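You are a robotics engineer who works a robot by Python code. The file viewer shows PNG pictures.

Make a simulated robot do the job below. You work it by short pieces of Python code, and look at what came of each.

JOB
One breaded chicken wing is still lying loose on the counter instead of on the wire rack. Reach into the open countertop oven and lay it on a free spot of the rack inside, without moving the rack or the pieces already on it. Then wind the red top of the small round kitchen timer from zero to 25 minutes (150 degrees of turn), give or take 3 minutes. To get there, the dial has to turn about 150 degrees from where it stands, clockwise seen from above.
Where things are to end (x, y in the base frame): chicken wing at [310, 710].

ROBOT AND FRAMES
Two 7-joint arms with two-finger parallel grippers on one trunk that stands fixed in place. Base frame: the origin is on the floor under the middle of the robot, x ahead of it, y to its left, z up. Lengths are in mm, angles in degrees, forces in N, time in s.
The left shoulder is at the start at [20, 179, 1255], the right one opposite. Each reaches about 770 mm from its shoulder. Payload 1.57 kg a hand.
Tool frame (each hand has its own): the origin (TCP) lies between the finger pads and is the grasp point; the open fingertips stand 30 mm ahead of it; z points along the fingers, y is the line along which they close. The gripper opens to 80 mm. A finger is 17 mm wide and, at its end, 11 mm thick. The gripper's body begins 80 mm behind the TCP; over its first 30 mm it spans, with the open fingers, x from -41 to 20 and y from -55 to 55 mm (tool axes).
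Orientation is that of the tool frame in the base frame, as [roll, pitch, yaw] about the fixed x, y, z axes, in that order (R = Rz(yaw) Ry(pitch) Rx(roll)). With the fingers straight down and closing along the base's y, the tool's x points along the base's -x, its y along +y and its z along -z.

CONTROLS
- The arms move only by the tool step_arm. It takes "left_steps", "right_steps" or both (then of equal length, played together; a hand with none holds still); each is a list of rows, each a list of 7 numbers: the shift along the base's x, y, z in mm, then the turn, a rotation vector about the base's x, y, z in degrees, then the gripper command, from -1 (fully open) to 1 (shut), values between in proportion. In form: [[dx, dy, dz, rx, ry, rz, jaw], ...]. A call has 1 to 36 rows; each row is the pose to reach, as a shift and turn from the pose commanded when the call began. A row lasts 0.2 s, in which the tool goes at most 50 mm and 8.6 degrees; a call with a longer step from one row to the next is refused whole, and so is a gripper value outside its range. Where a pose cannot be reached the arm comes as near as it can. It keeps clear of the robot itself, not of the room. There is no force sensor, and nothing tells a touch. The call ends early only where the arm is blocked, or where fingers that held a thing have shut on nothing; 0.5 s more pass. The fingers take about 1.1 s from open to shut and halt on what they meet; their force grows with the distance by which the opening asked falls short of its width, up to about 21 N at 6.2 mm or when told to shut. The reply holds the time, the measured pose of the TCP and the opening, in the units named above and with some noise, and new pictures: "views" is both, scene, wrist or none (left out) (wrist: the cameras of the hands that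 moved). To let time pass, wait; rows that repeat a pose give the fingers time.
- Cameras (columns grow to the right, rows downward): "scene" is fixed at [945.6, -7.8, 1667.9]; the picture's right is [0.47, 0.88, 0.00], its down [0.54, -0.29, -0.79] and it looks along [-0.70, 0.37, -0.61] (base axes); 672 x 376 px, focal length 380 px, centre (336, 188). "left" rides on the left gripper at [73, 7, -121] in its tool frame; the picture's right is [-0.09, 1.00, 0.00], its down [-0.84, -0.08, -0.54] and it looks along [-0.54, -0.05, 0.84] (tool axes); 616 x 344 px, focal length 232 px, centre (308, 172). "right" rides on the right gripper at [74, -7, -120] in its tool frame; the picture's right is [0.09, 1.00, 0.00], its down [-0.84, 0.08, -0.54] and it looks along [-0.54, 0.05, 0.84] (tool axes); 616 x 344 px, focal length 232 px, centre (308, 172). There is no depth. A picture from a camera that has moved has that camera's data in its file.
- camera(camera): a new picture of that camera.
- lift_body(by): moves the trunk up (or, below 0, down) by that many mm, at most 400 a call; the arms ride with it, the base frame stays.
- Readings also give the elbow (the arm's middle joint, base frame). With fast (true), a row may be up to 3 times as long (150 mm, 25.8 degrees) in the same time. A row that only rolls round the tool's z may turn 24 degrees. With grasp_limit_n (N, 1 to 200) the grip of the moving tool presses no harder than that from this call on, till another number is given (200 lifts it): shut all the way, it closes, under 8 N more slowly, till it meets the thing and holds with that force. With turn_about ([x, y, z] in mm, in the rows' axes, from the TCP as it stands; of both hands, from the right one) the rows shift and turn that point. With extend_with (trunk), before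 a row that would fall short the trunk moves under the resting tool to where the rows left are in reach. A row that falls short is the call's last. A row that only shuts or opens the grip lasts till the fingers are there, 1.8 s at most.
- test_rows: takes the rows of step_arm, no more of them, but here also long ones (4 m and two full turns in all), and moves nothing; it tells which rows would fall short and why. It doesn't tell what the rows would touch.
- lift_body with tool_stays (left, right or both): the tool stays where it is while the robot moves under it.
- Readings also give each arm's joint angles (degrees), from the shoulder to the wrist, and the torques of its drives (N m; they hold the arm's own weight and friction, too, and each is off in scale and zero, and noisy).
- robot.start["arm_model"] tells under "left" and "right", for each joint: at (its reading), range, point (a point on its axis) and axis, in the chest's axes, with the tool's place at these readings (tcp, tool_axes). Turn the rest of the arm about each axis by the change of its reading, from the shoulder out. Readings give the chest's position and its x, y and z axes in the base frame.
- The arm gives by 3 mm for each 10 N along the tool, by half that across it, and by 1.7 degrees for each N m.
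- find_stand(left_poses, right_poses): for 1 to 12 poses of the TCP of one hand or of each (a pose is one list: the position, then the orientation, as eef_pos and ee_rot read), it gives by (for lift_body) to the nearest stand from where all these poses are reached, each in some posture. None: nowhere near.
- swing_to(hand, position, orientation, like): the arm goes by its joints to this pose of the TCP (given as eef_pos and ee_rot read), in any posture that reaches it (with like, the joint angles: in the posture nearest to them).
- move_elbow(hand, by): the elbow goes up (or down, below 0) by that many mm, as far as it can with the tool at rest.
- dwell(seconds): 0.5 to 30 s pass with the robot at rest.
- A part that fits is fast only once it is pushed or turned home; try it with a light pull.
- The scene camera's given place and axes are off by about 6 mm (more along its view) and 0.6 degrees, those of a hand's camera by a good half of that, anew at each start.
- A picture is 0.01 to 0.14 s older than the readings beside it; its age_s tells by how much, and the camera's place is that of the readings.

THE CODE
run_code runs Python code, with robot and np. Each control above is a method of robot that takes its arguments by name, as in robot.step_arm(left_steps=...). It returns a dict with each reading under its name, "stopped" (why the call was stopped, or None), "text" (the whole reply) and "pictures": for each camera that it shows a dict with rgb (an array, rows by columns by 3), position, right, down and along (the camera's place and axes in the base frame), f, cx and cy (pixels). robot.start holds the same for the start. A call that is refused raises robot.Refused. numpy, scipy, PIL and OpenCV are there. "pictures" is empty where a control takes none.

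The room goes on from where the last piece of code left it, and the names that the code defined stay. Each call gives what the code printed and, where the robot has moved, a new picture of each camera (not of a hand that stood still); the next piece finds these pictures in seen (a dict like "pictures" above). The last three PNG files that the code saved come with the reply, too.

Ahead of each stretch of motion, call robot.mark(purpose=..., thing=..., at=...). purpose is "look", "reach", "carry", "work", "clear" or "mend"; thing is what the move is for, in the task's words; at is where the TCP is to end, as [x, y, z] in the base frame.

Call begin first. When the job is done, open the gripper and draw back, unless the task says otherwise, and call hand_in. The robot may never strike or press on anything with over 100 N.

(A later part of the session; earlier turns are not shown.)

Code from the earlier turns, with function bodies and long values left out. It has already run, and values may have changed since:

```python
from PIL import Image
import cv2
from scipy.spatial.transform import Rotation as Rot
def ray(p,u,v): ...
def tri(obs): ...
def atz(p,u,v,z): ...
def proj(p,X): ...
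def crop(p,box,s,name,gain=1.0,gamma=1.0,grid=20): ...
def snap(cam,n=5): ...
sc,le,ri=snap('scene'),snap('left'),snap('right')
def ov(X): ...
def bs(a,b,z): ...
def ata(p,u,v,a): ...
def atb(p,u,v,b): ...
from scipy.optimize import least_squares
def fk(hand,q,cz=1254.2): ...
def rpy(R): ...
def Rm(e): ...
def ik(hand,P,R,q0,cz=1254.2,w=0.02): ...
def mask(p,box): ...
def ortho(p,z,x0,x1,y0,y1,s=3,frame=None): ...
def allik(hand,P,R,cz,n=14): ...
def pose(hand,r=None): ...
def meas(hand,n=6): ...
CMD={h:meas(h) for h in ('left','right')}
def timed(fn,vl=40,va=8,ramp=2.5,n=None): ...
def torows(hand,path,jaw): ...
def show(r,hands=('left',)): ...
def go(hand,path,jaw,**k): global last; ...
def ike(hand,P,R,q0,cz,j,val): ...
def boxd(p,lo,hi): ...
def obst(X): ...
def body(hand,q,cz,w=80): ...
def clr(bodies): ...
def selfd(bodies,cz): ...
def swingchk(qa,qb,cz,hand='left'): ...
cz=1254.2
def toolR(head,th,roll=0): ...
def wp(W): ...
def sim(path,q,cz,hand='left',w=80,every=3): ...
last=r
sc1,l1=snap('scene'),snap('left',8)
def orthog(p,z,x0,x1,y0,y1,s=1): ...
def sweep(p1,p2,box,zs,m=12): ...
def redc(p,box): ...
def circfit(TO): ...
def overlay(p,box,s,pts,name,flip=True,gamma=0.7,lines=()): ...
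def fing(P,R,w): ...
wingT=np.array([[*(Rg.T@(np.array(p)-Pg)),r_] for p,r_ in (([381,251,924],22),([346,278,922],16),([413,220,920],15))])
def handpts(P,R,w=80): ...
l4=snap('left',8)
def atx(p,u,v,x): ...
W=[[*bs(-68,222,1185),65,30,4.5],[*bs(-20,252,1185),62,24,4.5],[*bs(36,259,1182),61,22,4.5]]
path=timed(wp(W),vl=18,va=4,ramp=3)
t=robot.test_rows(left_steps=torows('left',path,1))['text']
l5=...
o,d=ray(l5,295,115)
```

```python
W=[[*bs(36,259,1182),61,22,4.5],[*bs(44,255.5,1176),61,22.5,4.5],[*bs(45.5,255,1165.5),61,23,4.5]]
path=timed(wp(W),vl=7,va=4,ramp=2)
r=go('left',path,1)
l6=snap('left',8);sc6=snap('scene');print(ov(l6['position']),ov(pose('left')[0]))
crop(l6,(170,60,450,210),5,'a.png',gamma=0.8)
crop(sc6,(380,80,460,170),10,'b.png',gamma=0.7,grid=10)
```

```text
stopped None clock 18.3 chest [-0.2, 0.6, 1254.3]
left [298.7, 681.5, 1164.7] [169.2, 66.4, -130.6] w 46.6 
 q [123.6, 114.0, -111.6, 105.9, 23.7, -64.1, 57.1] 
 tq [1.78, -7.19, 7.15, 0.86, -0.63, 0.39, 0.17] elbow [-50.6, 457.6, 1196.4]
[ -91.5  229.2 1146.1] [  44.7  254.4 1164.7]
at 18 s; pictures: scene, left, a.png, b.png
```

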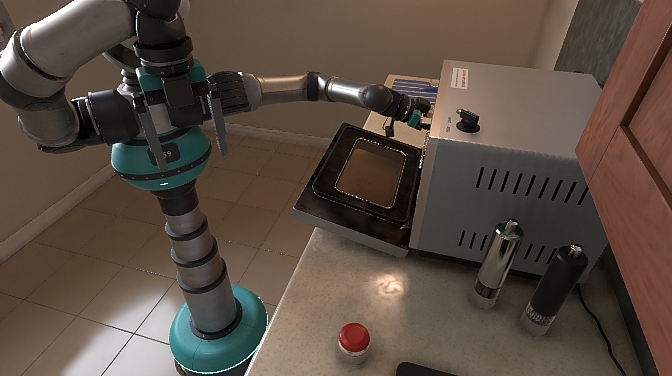

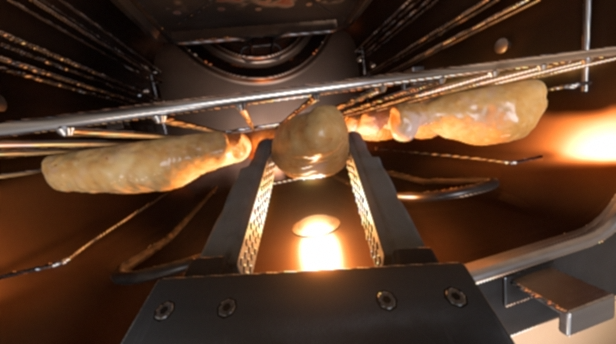

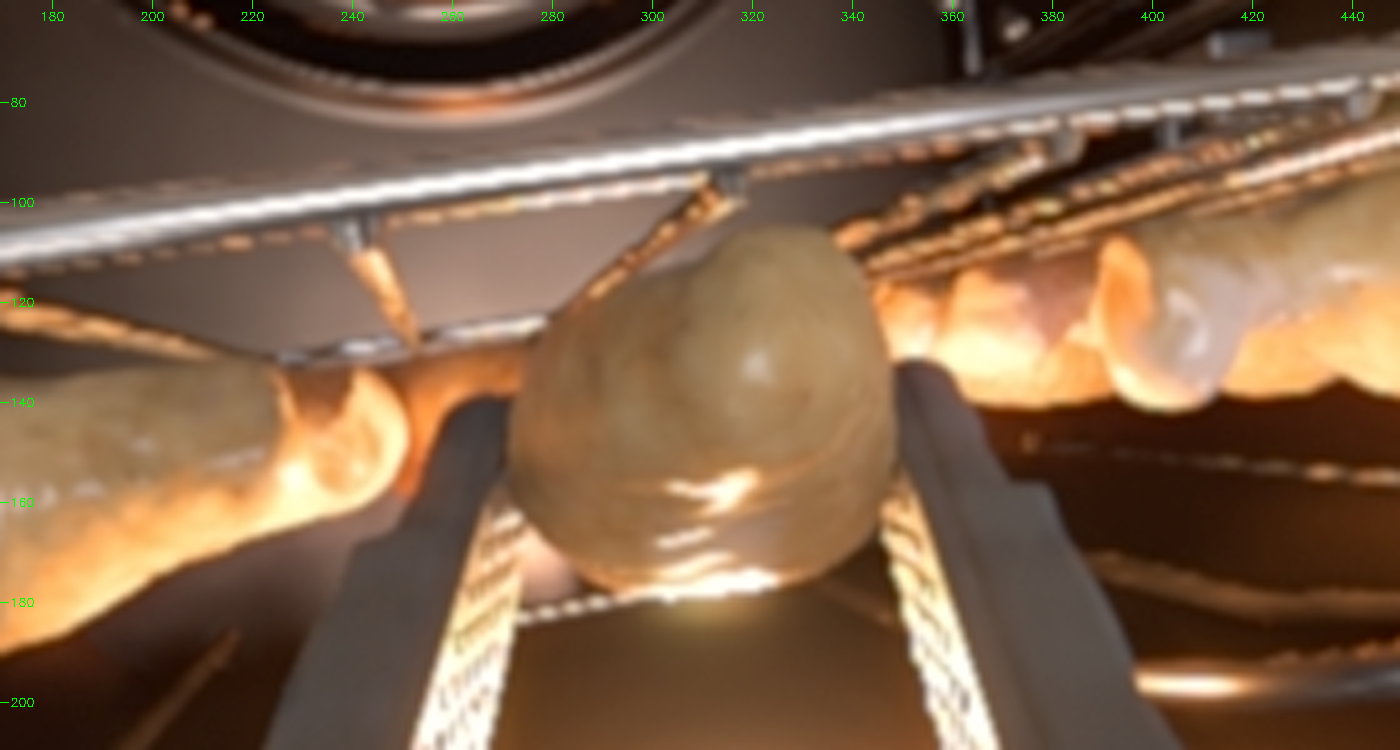

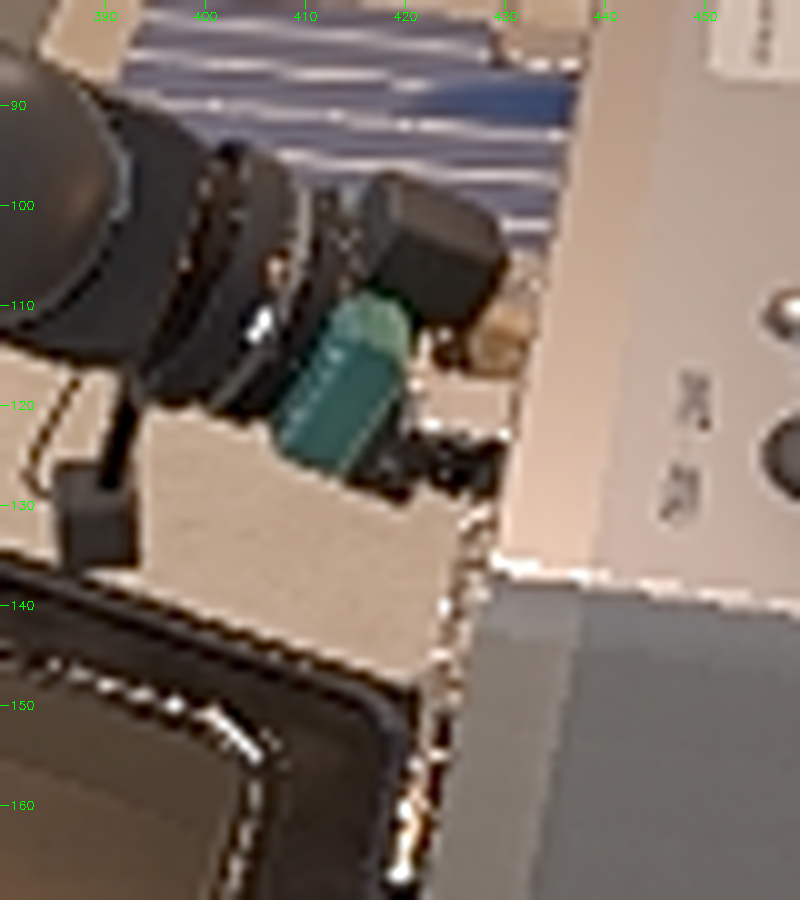

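```python
robot.mark(purpose='clear',thing='chicken wing',at=bs(-68,222,1185).round().tolist())
r=go('left',[CMD['left']]*2,[-0.27,-0.45])
l7=snap('left',8)
crop(l7,(170,60,450,210),5,'a.png',gamma=0.8)
```

```text
stopped None clock 19.2 chest [-0.3, 0.5, 1254.3]
left [298.7, 681.5, 1164.9] [169.2, 66.4, -130.6] w 57.6 
 q [123.6, 113.9, -111.5, 105.8, 23.8, -64.1, 57.1] 
 tq [1.56, -6.3, 6.65, 0.9, -0.59, 0.33, 0.23] elbow [-50.6, 457.6, 1196.4]
at 19 s; pictures: scene, left, a.png
```

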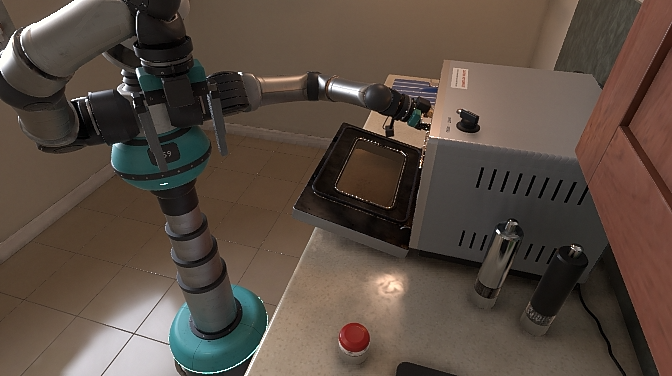

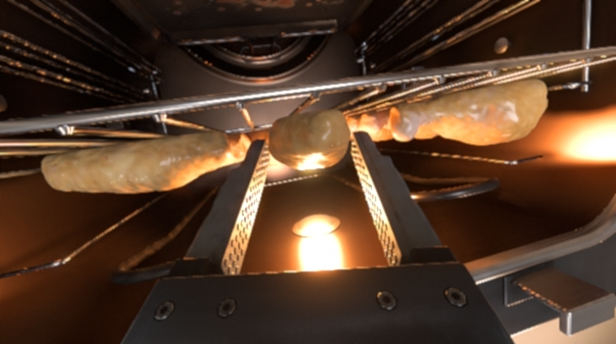

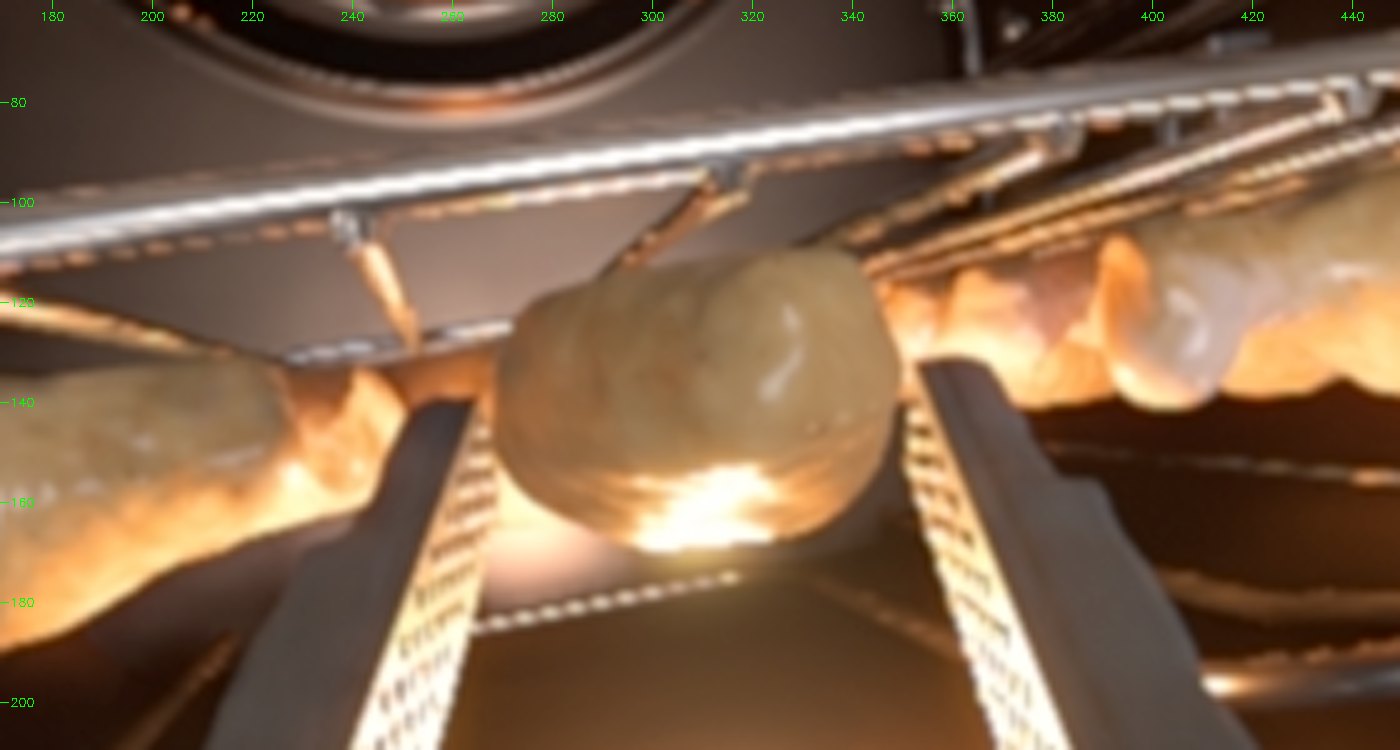

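```python
TC=np.array([595.5,221.])
def ring(c,z,r,n=48): return [np.array([c[0]+r*np.cos(t),c[1]+r*np.sin(t),z]) for t in np.linspace(0,2*np.pi,n)]
overlay(l1,np.array((40,15,170,110)),9,[],'a.png',flip=False,lines=[ring(TC,z,r_) for z,r_ in((905,29),(941,31),(954,31),(972,19))])
def tp(head,th=50,zc=958,s=20,dz=0,c=None,back=0):
    c=TC if c is None else c;R=toolR(head,th,0)
    return np.array([c[0],c[1],zc+dz])-(s+back)*R[:,2],R
def tw(head,th=50,**k): return [*tp(head,th,**k)[0],head,th,0]
qn=np.array(last['left_joint angles'])
W=[[*bs(45.5,255,1165.5),61,23,4.5],[*bs(-65,223,1200),61,27,4.5],[*bs(-100,100,1165),58,42,2],[*bs(-100,-90,1150),50,50,0],tw(45,dz=170)]
pathA=timed(wp(W));q1=sim(pathA,qn,cz,w=60)
pathB=timed(wp([tw(45,dz=170),tw(62,dz=148),tw(79,dz=120)]));q2=sim(pathB,q1,cz)
pathC=[tp(h,dz=120) for h in np.linspace(79,-71,11)];q3=sim(pathC,q2,cz,every=1)
rows=pathA[::2]+pathA[-1:]+pathB+pathC
print(len(pathA[::2])+1,len(pathB),robot.test_rows(left_steps=torows('left',rows,-1))['text'])
print(robot.test_rows(right_steps=[[0,0,60,0,0,0,-1],[0,0,120,0,0,0,-1]])['text'])
```

```text
0 [ 123.4  115.9 -109.6  109.1   24.1  -66.1   56.1] 0.0 [-371.2  347.  1189.4]
   3 [122.7 122.8 -98.8 132.3  31.8 -86.9  54.5] 0.0 [-401.9  358.3 1178.1]
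   6 [ 123.2  104.8 -105.6  136.6   45.5 -103.    75.8] 0.0 [-329.   325.8 1221.4]
   9 [ 119.3   80.3 -108.9  128.5   57.9 -101.3   94.7] 0.0 [-258.   246.3 1283.2]
   12 [ 112.9   57.4 -107.6  112.2   62.8  -95.4  100.7] 0.0 [-225.   140.1 1316.3]
   15 [ 107.    35.6 -105.7   87.3   64.3  -89.6   97. ] 0.0 [-231.    27.9 1320.8]
   17 [ 105.    27.5 -105.1   75.4   64.8  -87.1   93.2] 0.0 [-243.2  -12.3 1317. ]
err 0.0 {'counter': 212, 'top': 16, 'sideR': 64, 'sideL': 134, 'latch': 31, 'knob': 112, 'door': 116, 'timer': 147, 'cab': 206} 32
   0 [ 104.5   26.3 -105.2   73.8   65.   -88.    94.6] 0.0 [-245.3  -18.1 1315.5]
   3 [  99.7   15.3 -105.9   55.2   66.5  -94.3  103.6] 0.0 [-270.1  -69.7 1295. ]
   6 [  93.8    2.3 -106.3   28.1   67.2  -95.6  103.2] 0.0 [-312.1 -121.2 1265.8]
err 0.0 {'counter': 162, 'top': 194, 'sideR': 194, 'sideL': 466, 'latch': 203, 'knob': 231, 'door': 192, 'timer': 97, 'cab': 207} 29
   0 [  93.8    2.3 -106.3   28.1   67.2  -95.6  103.2] 0.0 [-312.2 -121.2 1265.8]
   1 [  97.6   16.3 -106.4   57.2   65.1  -92.2  104.9] 0.0 [-266.2  -66.5 1284.2]
   2 [  99.7   25.4 -106.8   73.1   62.2  -85.6   99.4] 0.0 [-244.1  -25.1 1292.2]
   3 [ 101.    33.5 -107.2   83.8   59.7  -77.4   90.3] 0.0 [-229.8   13.9 1295.2]
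   4 [ 101.7   40.8 -107.3   90.2   59.4  -67.6   77.6] 0.0 [-221.3   50.4 1294.1]
   5 [ 101.7   47.  -106.9   92.3   63.3  -57.1   60.3] 0.0 [-217.6   81.4 1290.2]
   6 [ 100.4   51.4 -105.1   90.1   73.9  -48.4   36.3] 0.0 [-216.5  102.7 1283.4]
   7 [ 96.1  53.2 -99.3  83.7  90.5 -46.2   5.6] 0.0 [-215.8  110.6 1270.7]
   8 [ 90.7  51.6 -91.1  72.9 106.4 -52.3 -25.1] 0.0 [-215.   101.3 1256. ]
   9 [ 87.4  45.6 -84.7  56.9 116.7 -64.6 -51.3] 0.0 [-216.1   71.4 1246.7]
   10 [ 87.9  32.  -81.2  27.3 121.3 -82.5 -77.9] 0.1 [-230.2    3.3 1248.9]
err 0.1 {'counter': 162, 'top': 74, 'sideR': 74, 'sideL': 338, 'latch': 120, 'knob': 127, 'door': 165, 'timer': 97, 'cab': 86} 29
10 7 every row is in reach
right hand would fall short: row 1, 2 (row 1: joint 3, 6 at its end (1 is at the shoulder); short by 19.0 mm and 0.0 degrees; the last pose is in reach with the trunk moved by 150.0 mm; with extend_with the robot looks for a place from which the rows are in reach)
at 19 s; pictures: scene, a.png
```

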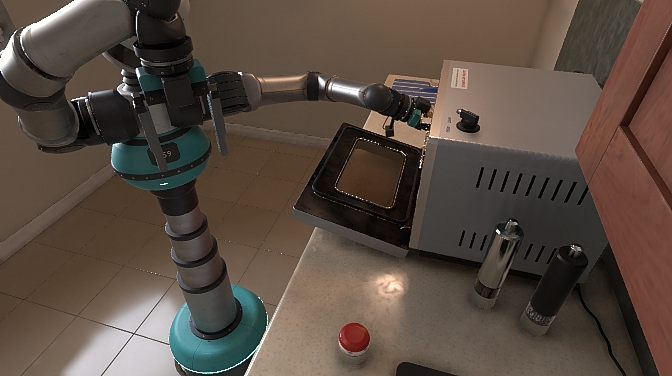

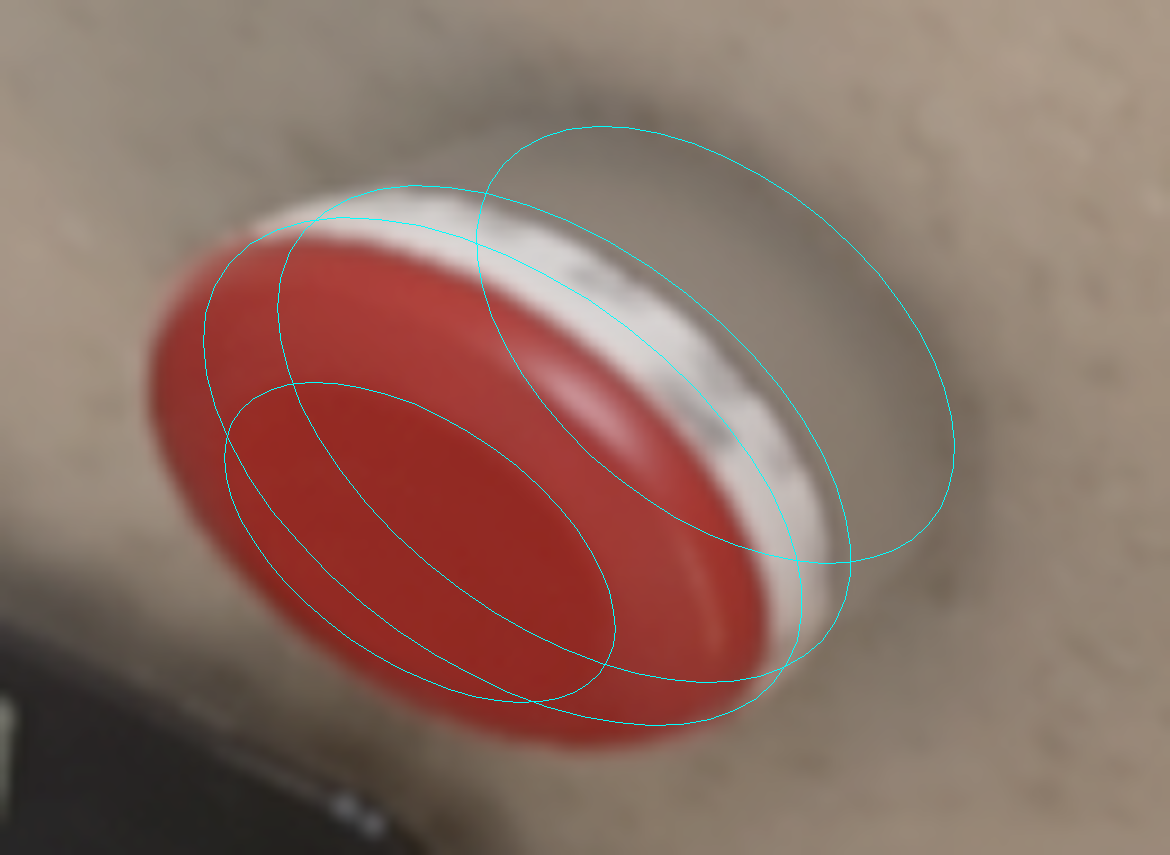

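```python
W=[[*bs(45.5,255,1165.5),61,23,4.5],[*bs(-10,239,1187),61,23.5,4.5],[*bs(-65,223,1200),61,30,4.5]]
path=timed(wp(W),vl=22,va=4,ramp=3)
r=go('left',path,-0.45)
l8=snap('left',8)
crop(l8,(150,70,470,200),4,'a.png',gamma=0.8)
Image.fromarray(ortho(l8,1148,-20,200,90,450,2,'oven')).save('b.png')
```

```text
stopped None clock 21.3 chest [-0.4, 0.6, 1253.8]
left [243.6, 581.5, 1200.3] [172.6, 59.6, -127.8] w 57.6 
 q [124.7, 121.5, -97.9, 131.4, 35.8, -90.2, 52.7] 
 tq [0.16, -6.25, 5.79, 0.7, -0.62, 0.26, 0.28] elbow [-83.8, 443.6, 1175.7]
at 21 s; pictures: scene, left, a.png, b.png
```

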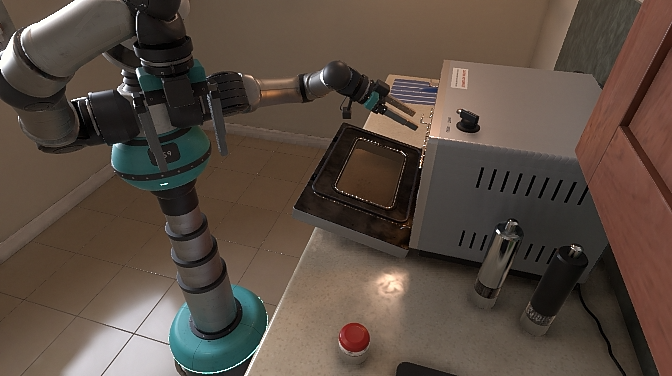

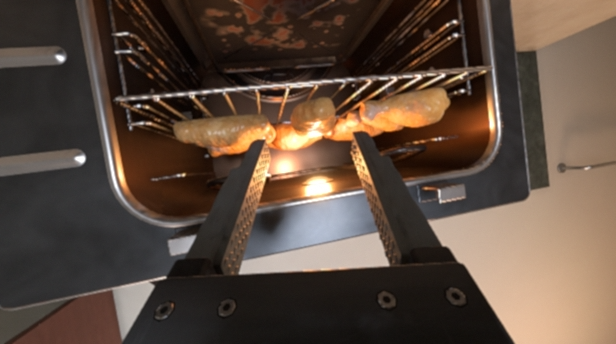

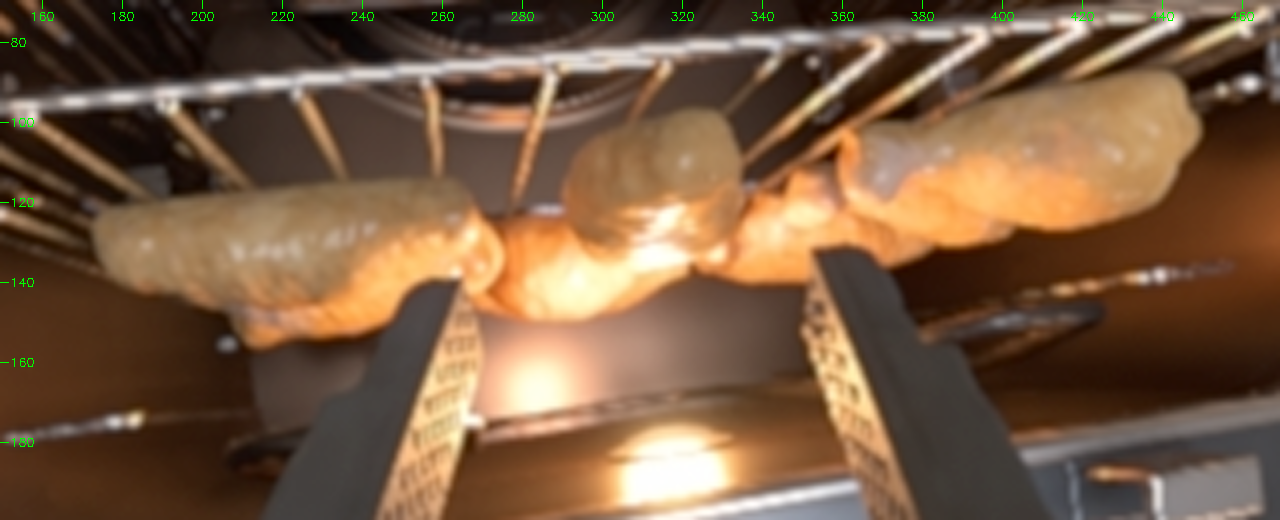

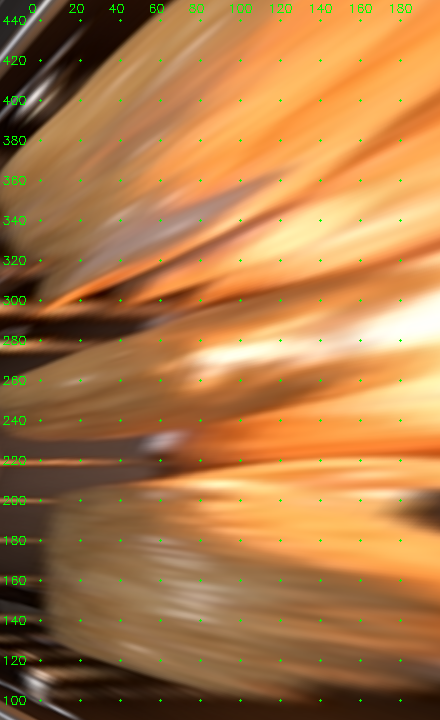

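```python
for o in ([(l7,309,138),(l8,313,116)],[(l7,328,125),(l8,321,107)]):
    x,e=tri(o);print(x,ov(x),e)
print('rack bar now',proj(l8,bs(-6.4,227.3,1131)),'piece tip',proj(l8,bs(48.6,314.1,1146)),proj(l8,bs(65.7,109.1,1141.4)))
W=[[*bs(-65,223,1200),61,30,4.5],[*bs(-100,100,1170),56,42,2],[*bs(-100,-90,1150),46,50,0],tw(40,dz=172)]
path=timed(wp(W),vl=40,ramp=3);sim(path,np.array(last['left_joint angles']),cz,w=80)
t=robot.test_rows(left_steps=torows('left',path,-1))['text'];print(len(path),t)
if t.startswith('every'):
    robot.mark(purpose='reach',thing='red top of the kitchen timer',at=tp(79)[0].round().tolist())
    r=go('left',path,-1)
    l9=snap('left',8)
```

```text
[ 294.2  680.6 1148.6] [  40.9  257.  1148.6] [0.6 0.6]
[ 277.5  672.8 1143.7] [  23.6  263.2 1143.7] [1.4 1.4]
rack bar now [288.4  86.6] piece tip [359.6 110. ] [173.5 129.1]
   0 [124.7 120.5 -98.5 132.3  36.6 -92.1  54.4] 0.0 [-390.2  354.  1180.3]
   3 [ 125.   107.  -104.8  136.3   45.8 -102.2   71.4] 0.0 [-336.   330.  1214.4]
   6 [ 121.6   84.9 -109.6  130.9   56.5 -100.3   89.7] 0.0 [-269.   264.6 1273.5]
   9 [ 115.4   63.2 -109.   117.    62.   -93.5   96.7] 0.0 [-230.3  169.5 1312.3]
   12 [ 109.6   42.7 -107.1   96.5   63.8  -87.9   95.4] 0.0 [-225.1   65.1 1324. ]
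   15 [ 106.2   30.1 -105.9   79.    65.   -84.1   90.2] 0.0 [-239.1    0.8 1320.7]
err 0.0 {'counter': 214, 'top': 56, 'sideR': 60, 'sideL': 177, 'latch': 45, 'knob': 129, 'door': 116, 'timer': 149, 'cab': 203} 33
16 every row is in reach
stopped None clock 25.0 chest [0.3, -0.8, 1255.5]
left [585.5, 212.1, 1145.9] [179.7, 39.9, -140.0] w 79.5 
 q [107.0, 29.6, -107.6, 78.8, 66.1, -83.3, 90.6] 
 tq [13.94, 0.39, 5.93, -1.36, -0.55, 0.02, 0.32] elbow [277.3, 299.4, 1326.2]
at 25 s; pictures: scene, left
```

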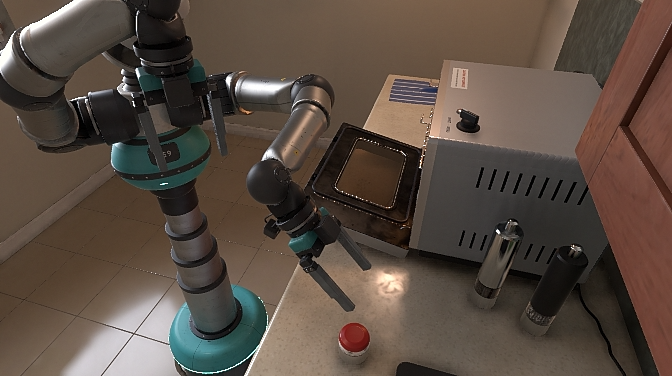

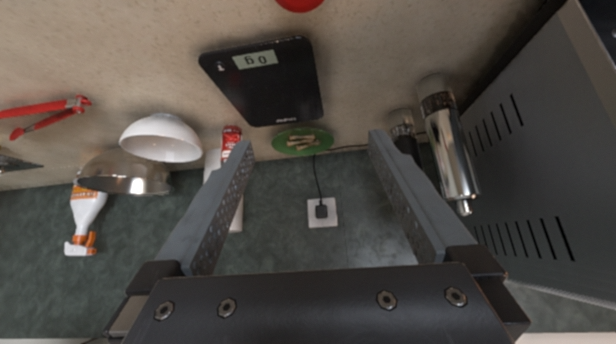

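```python
r=robot.lift_body(by=-120);last=r;show(r,('left','right'))
for h in CMD: CMD[h]=(CMD[h][0]+[0,0,-120],CMD[h][1])
cz=1134.5
l10=snap('left',10);r10=snap('right',8);sc10=snap('scene',8)
crop(l10,(240,0,370,130),8,'a.png',gamma=0.8)
print(l10['position'])
```

```text
stopped None clock 27.0 chest [-0.8, -0.0, 1134.6]
left [586.8, 213.3, 1025.6] [179.9, 39.8, -139.9] w 79.5 
 q [107.8, 29.5, -108.5, 78.8, 66.9, -82.9, 90.8] 
 tq [13.08, -0.44, 5.6, -1.85, -0.5, 0.05, 0.26] elbow [278.2, 297.9, 1207.9]
right [399.9, 34.5, 1235.2] [180.0, 0.1, -179.9] w 80.0 
 q [128.7, -0.7, -88.5, 47.8, -59.8, 115.4, -124.1] 
 tq [10.7, 1.93, 3.67, -1.23, 0.0, -0.16, 0.1] elbow [244.0, -145.7, 1313.5]
[ 478.5  130.7 1071.9]
at 27 s; pictures: scene, right, left, a.png
```

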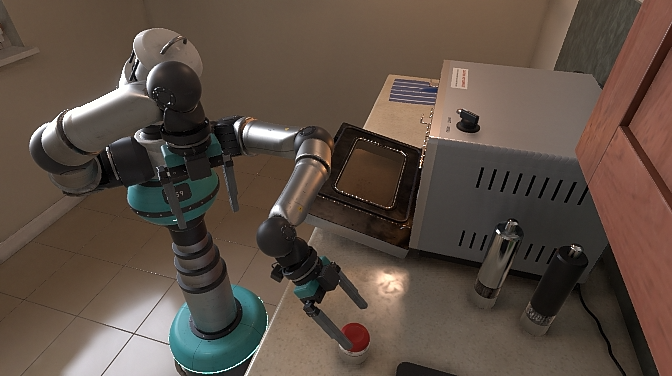

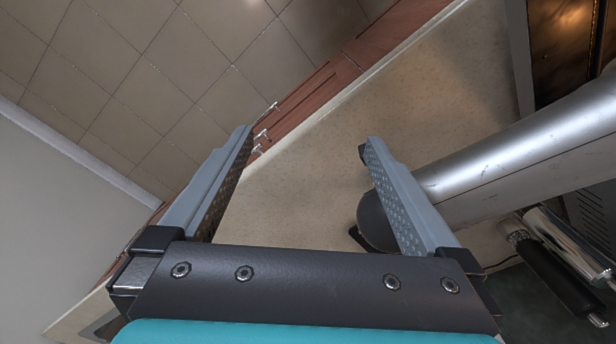

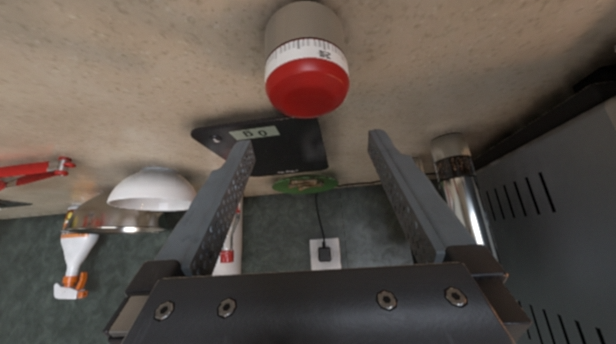

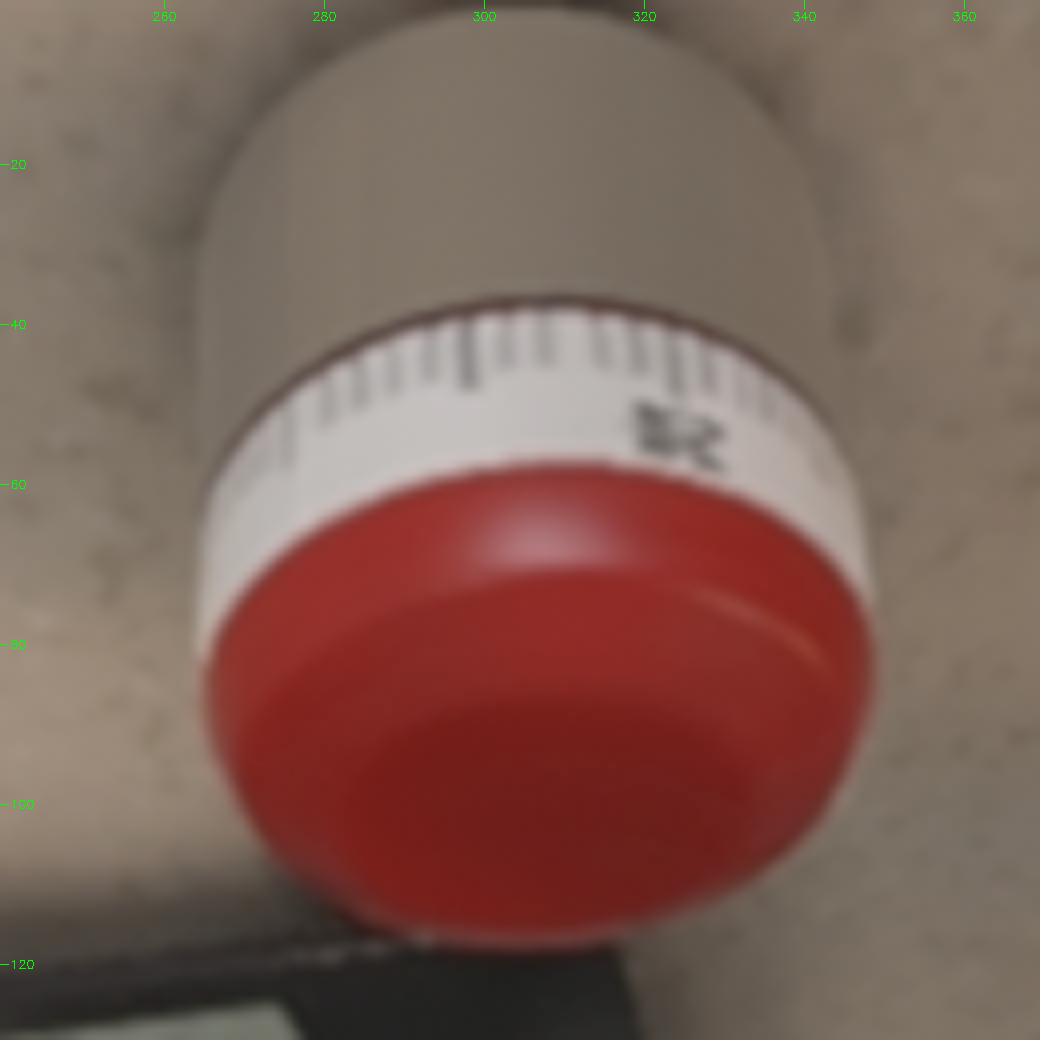

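```python
def cp(pts,x0,y0,s): return np.array(pts)/s+[x0,y0]
E={'gap':[(l10,cp([(212,485),(250,425),(300,378),(360,340),(450,308),(545,298),(640,310),(720,345),(790,400),(835,460)],240,0,8)),
          (l1,cp([(440,158),(520,170),(620,208),(720,272),(810,360),(880,455),(915,540)],40,20,10)),
          (sc,cp([(180,555),(260,630),(400,665),(490,648),(570,590)],330,315,16))],
   'red':[(l10,cp([(210,660),(240,600),(300,543),(380,495),(470,468),(560,460),(650,470),(740,500),(820,560),(868,625)],240,0,8)),
          (l1,cp([(280,211),(360,206),(460,228),(560,272),(660,340),(750,425),(820,520),(855,620)],40,20,10)),
          (sc,cp([(150,420),(185,495),(260,560),(395,594),(500,572),(590,505),(628,430)],330,315,16))],
   'foot':[(l10,cp([(215,215),(270,135),(350,65),(450,20),(545,6),(650,25),(740,85),(805,170)],240,0,8)),
          (l1,cp([(520,100),(620,90),(760,130),(900,230),(1000,360),(1040,480)],40,20,10))]}
def fitT(use):
    def f(x):
        out=[]
        for i,k in enumerate(E):
            for p,c in E[k]:
                if any(p is u for u in use): out+=[np.linalg.norm(atz(p,u,v,x[2+2*i])[:2]-x[:2])-x[3+2*i] for u,v in c]
        return out
    s=least_squares(f,[595,221,944,31,959,31,905,30]);print(s.x,np.std(s.fun).round(2));return s.x
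fitT([l10,l1,sc]);x=fitT([l10,l1])
def unwrap(p,c,rad,z0=925,z1=975,s=7,gain=1.0):
    an=np.radians(np.arange(0,360,.25));zs=np.arange(z1,z0,-1/s);AN,ZZ=np.meshgrid(an,zs)
    W=np.stack([c[0]+rad*np.cos(AN),c[1]+rad*np.sin(AN),ZZ],-1);d=W-p['position'];zz=d@p['along']
    u=p['cx']+p['f']*(d@p['right'])/zz-.5;v=p['cy']+p['f']*(d@p['down'])/zz-.5
    im=cv2.remap(p['rgb'],u.astype(np.float32),v.astype(np.float32),cv2.INTER_CUBIC)
    im=np.clip(im*gain,0,255).astype(np.uint8)
    im[(d[...,0]*np.cos(AN)+d[...,1]*np.sin(AN))>0]=0
    for a_ in range(0,360,30): cv2.line(im,(a_*4,0),(a_*4,10),(0,255,0));cv2.putText(im,str(a_),(a_*4+2,20),0,.4,(0,255,0))
    return im
Image.fromarray(np.vstack([unwrap(p,x[:2],x[3],gain=1.2) for p in (l10,l1,sc)])).save('a.png')
overlay(l10,np.array((240,0,370,130)),8,[],'b.png',lines=[ring(x,x[2+2*i],x[3+2*i]) for i in range(3)]+[ring(x,974,19)])
```

```text
[593.6 221.1 947.2  31.1 963.   31.  917.9  31.9] 0.95
[589.4 218.2 951.1  29.4 966.5  29.4 922.6  30.3] 0.89
at 27 s; pictures: a.png, b.png
```

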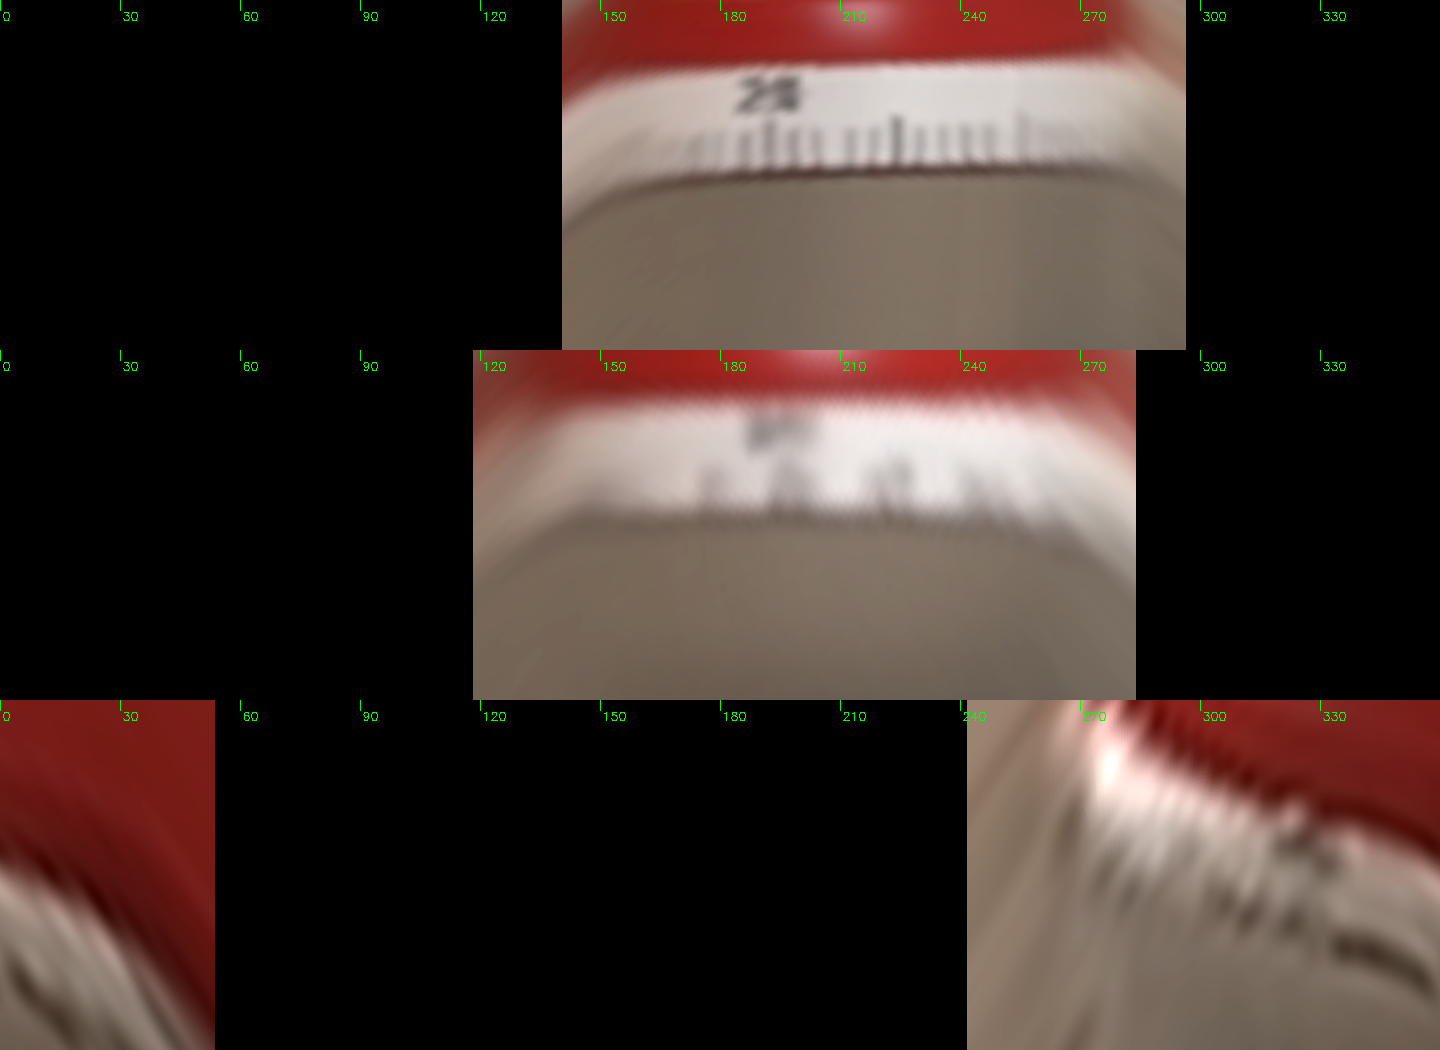

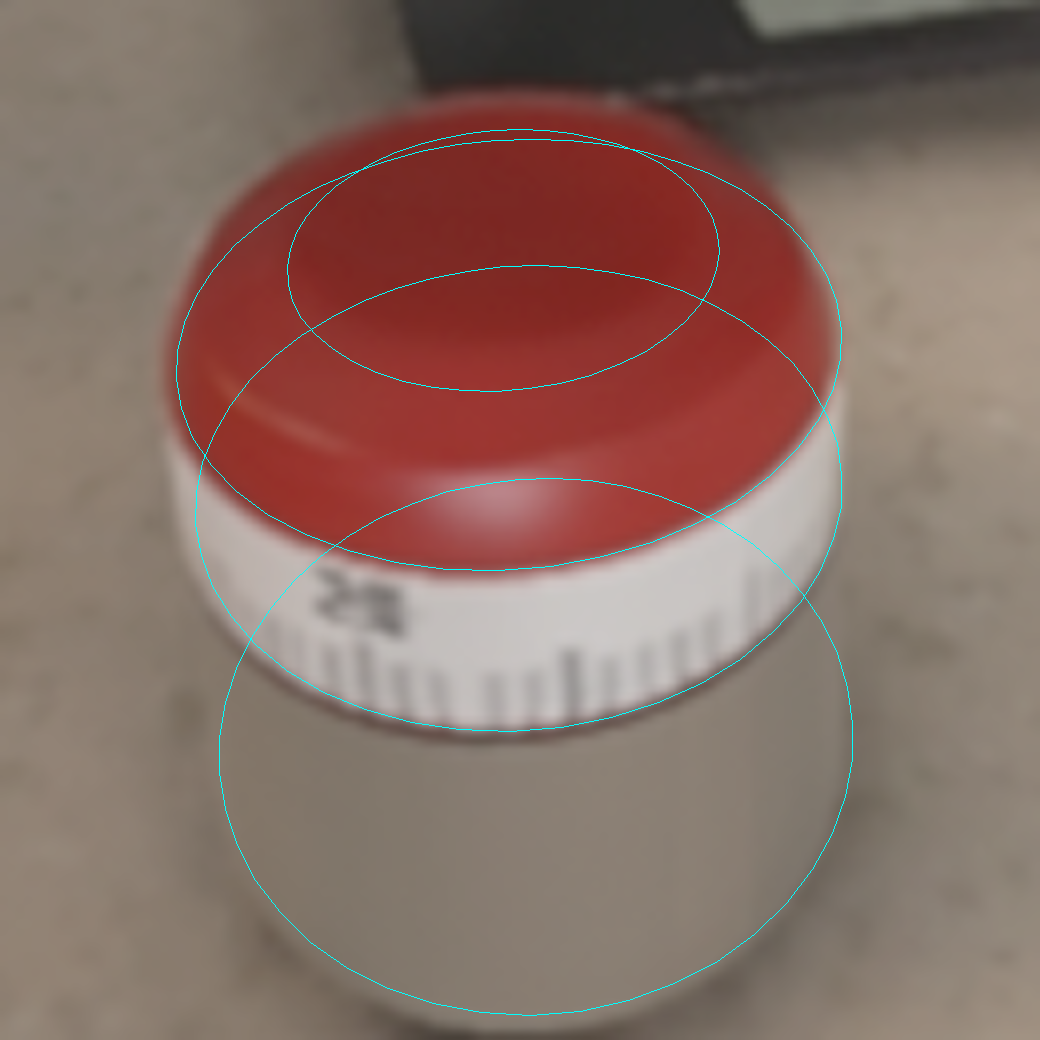

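```python
TC=np.array([594.5,221.5])
W=[[*CMD['left'][0],40,50,0],tw(62,zc=962,dz=38),tw(80,zc=962,dz=20)]
path=timed(wp(W),vl=15,va=7,ramp=2.5)
t=robot.test_rows(left_steps=torows('left',path+[tp(h,zc=962) for h in np.linspace(80,-72,12)],-1))['text'];print(len(path),t)
sim(path,np.array(last['left_joint angles']),cz)
if t.startswith('every'):
    r=go('left',path,-1)
    l11=snap('left',10);print(l11['position'],CMD['left'][0])
    crop(l11,(245,35,375,165),8,'a.png',gamma=0.8)
```

```text
8 every row is in reach
   0 [ 107.5   28.5 -108.6   77.6   66.9  -83.8   92.3] 0.0 [-242.7   -5.2 1206.5]
   3 [ 104.3   18.4 -109.    61.8   69.5  -92.   101.5] 0.0 [-263.7  -53.3 1195.8]
   6 [  98.     4.  -109.3   32.4   71.3  -96.8  103. ] 0.0 [-306.3 -113.8 1165.8]
   7 [  96.5    0.7 -109.5   25.    71.3  -96.6  101.2] 0.0 [-318.5 -125.7 1158.2]
err 0.0 {'counter': 66, 'top': 189, 'sideR': 187, 'sideL': 452, 'latch': 189, 'knob': 234, 'door': 93, 'timer': 1, 'cab': 273} 13
stopped None clock 29.1 chest [-0.8, 0.1, 1134.6]
left [592.7, 208.6, 997.6] [179.8, 39.8, -100.0] w 79.5 
 q [95.8, -0.4, -107.6, 22.4, 69.4, -96.8, 99.8] 
 tq [15.68, 1.36, 2.02, -1.68, -0.55, -0.05, 0.24] elbow [308.8, 148.5, 1155.9]
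[ 563.7   77.  1043.4] [592.3 208.8 997.3]
at 29 s; pictures: scene, left, a.png
```

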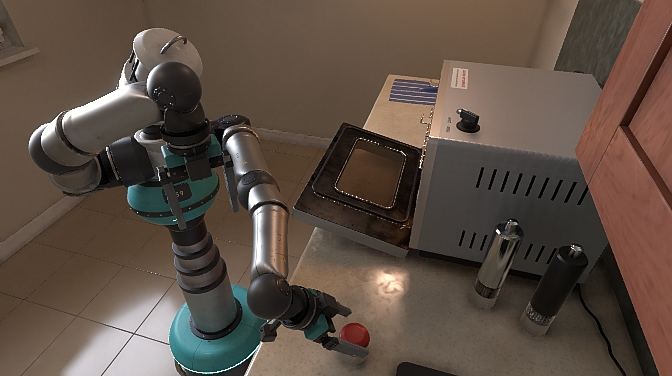

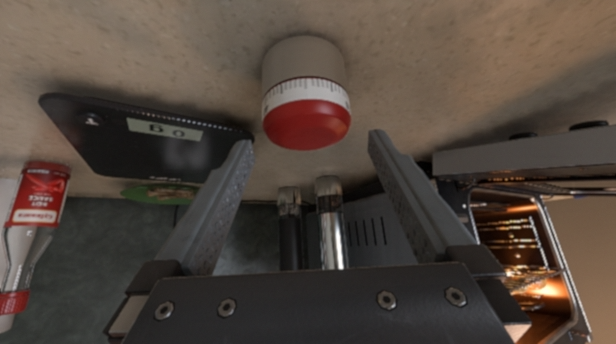

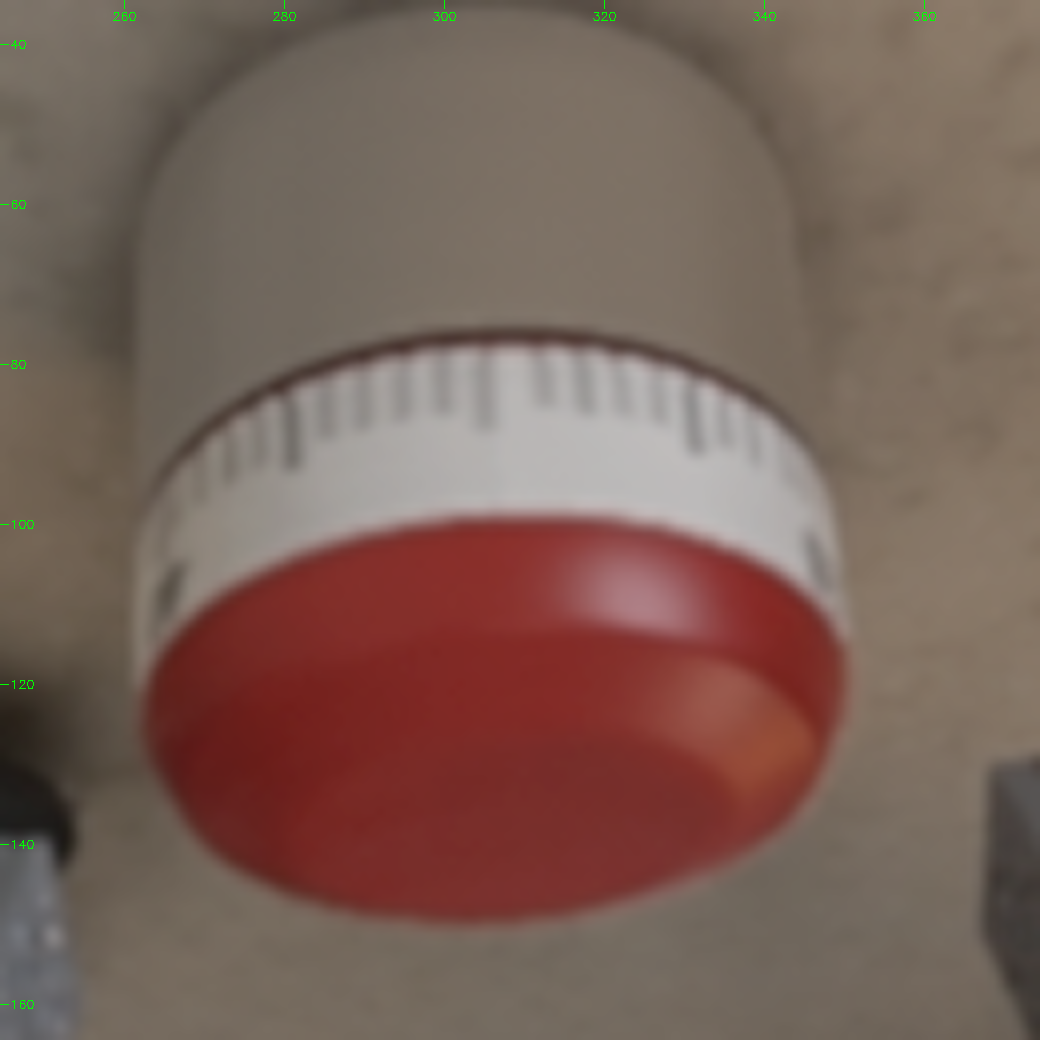

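```python
E['gap'].append((l11,cp([(155,480),(205,428),(290,381),(400,347),(510,334),(610,345),(700,376),(770,425),(815,475)],245,35,8)))
E['red'].append((l11,cp([(152,675),(200,615),(280,565),(400,525),(520,512),(630,520),(730,550),(800,595),(840,645)],245,35,8)))
E['foot'].append((l11,cp([(148,200),(185,135),(260,70),(370,22),(510,2),(620,22),(710,75),(775,155)],245,35,8)))
P11,R11=pose('left')
def corr(p,w):
    M=np.column_stack([p['right'],p['down'],p['along']]);M2=M@Rot.from_rotvec(np.radians(w[:3])).as_matrix()
    q=dict(p);q['right'],q['down'],q['along']=M2.T;q['position']=p['position']+M@w[3:6];return q
ticks=[(l11,cp([(293,468),(486,430),(698,452)],245,35,8),[60,30,0]),(l10,cp([(288,468),(470,388),(679,397)],240,0,8),[30,0,-30])]
tips=[((8.5,39.75,30),(368.5,130.3)),((-8.5,39.75,30),(367.8,151.5)),((8.5,-39.75,30),(251.5,139)),((-8.5,-39.75,30),(254.3,160))]
def f(x):
    out=[];w=x[8:14];ws=x[14:20]
    for i,k in enumerate(E):
        for p,c in E[k]:
            q=corr(p,ws if p is sc else w);wt=(0.5 if (p is sc or p is l1) else 1.5)*(0.3 if k=='foot' else 1)
            out+=[wt*(np.linalg.norm(atz(q,u,v,x[2+2*i])[:2]-x[:2])-x[3+2*i]) for u,v in c]
    for p,c,an in ticks:
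        for uv,a_ in zip(c,an):
            t=np.radians(x[20]+a_);out+=list(2*(proj(corr(p,w),[x[0]+x[3]*np.cos(t),x[1]+x[3]*np.sin(t),x[21]])-uv))
    for t,uv in tips:
        t=np.array(t)+[0,np.sign(t[1])*x[22],0];out+=list(proj(corr(l11,w),P11+R11@t)-uv)
    return np.r_[out,w[:3]/0.35,w[3:]/3,ws[:3]/.6,ws[3:]/6,x[22]/1.0]
s=least_squares(f,[595,221,944,31,959,31,910,30]+[0]*12+[224,953,0]);xT=s.x;print(np.round(xT,2).tolist(),np.std(s.fun))
print(np.sqrt(np.diag(np.linalg.inv(s.jac.T@s.jac)))[:8])
WC=xT[8:14];WS=xT[14:20]
overlay(corr(l11,WC),np.array((235,25,385,175)),7,[],'b.png',lines=[ring(xT,xT[2+2*i],xT[3+2*i]) for i in range(3)]+fing(P11,R11,79.5))
Image.fromarray(np.vstack([unwrap(p,xT[:2],xT[3],z0=915,z1=965,gain=1.2) for p in (corr(l10,WC),corr(l11,WC),corr(sc,WS))])).save('a.png')
```

```text
[595.63, 223.61, 945.49, 30.84, 960.3, 30.17, 913.59, 30.4, -0.38, -0.21, -0.47, 0.87, -2.31, 4.65, -0.05, 0.1, -0.03, 0.79, 0.5, 0.16, 225.38, 953.32, 0.67] 0.5900379639845004
[0.3 0.3 0.6 0.3 0.6 0.4 2.4 1.4]
at 29 s; pictures: b.png, a.png
```

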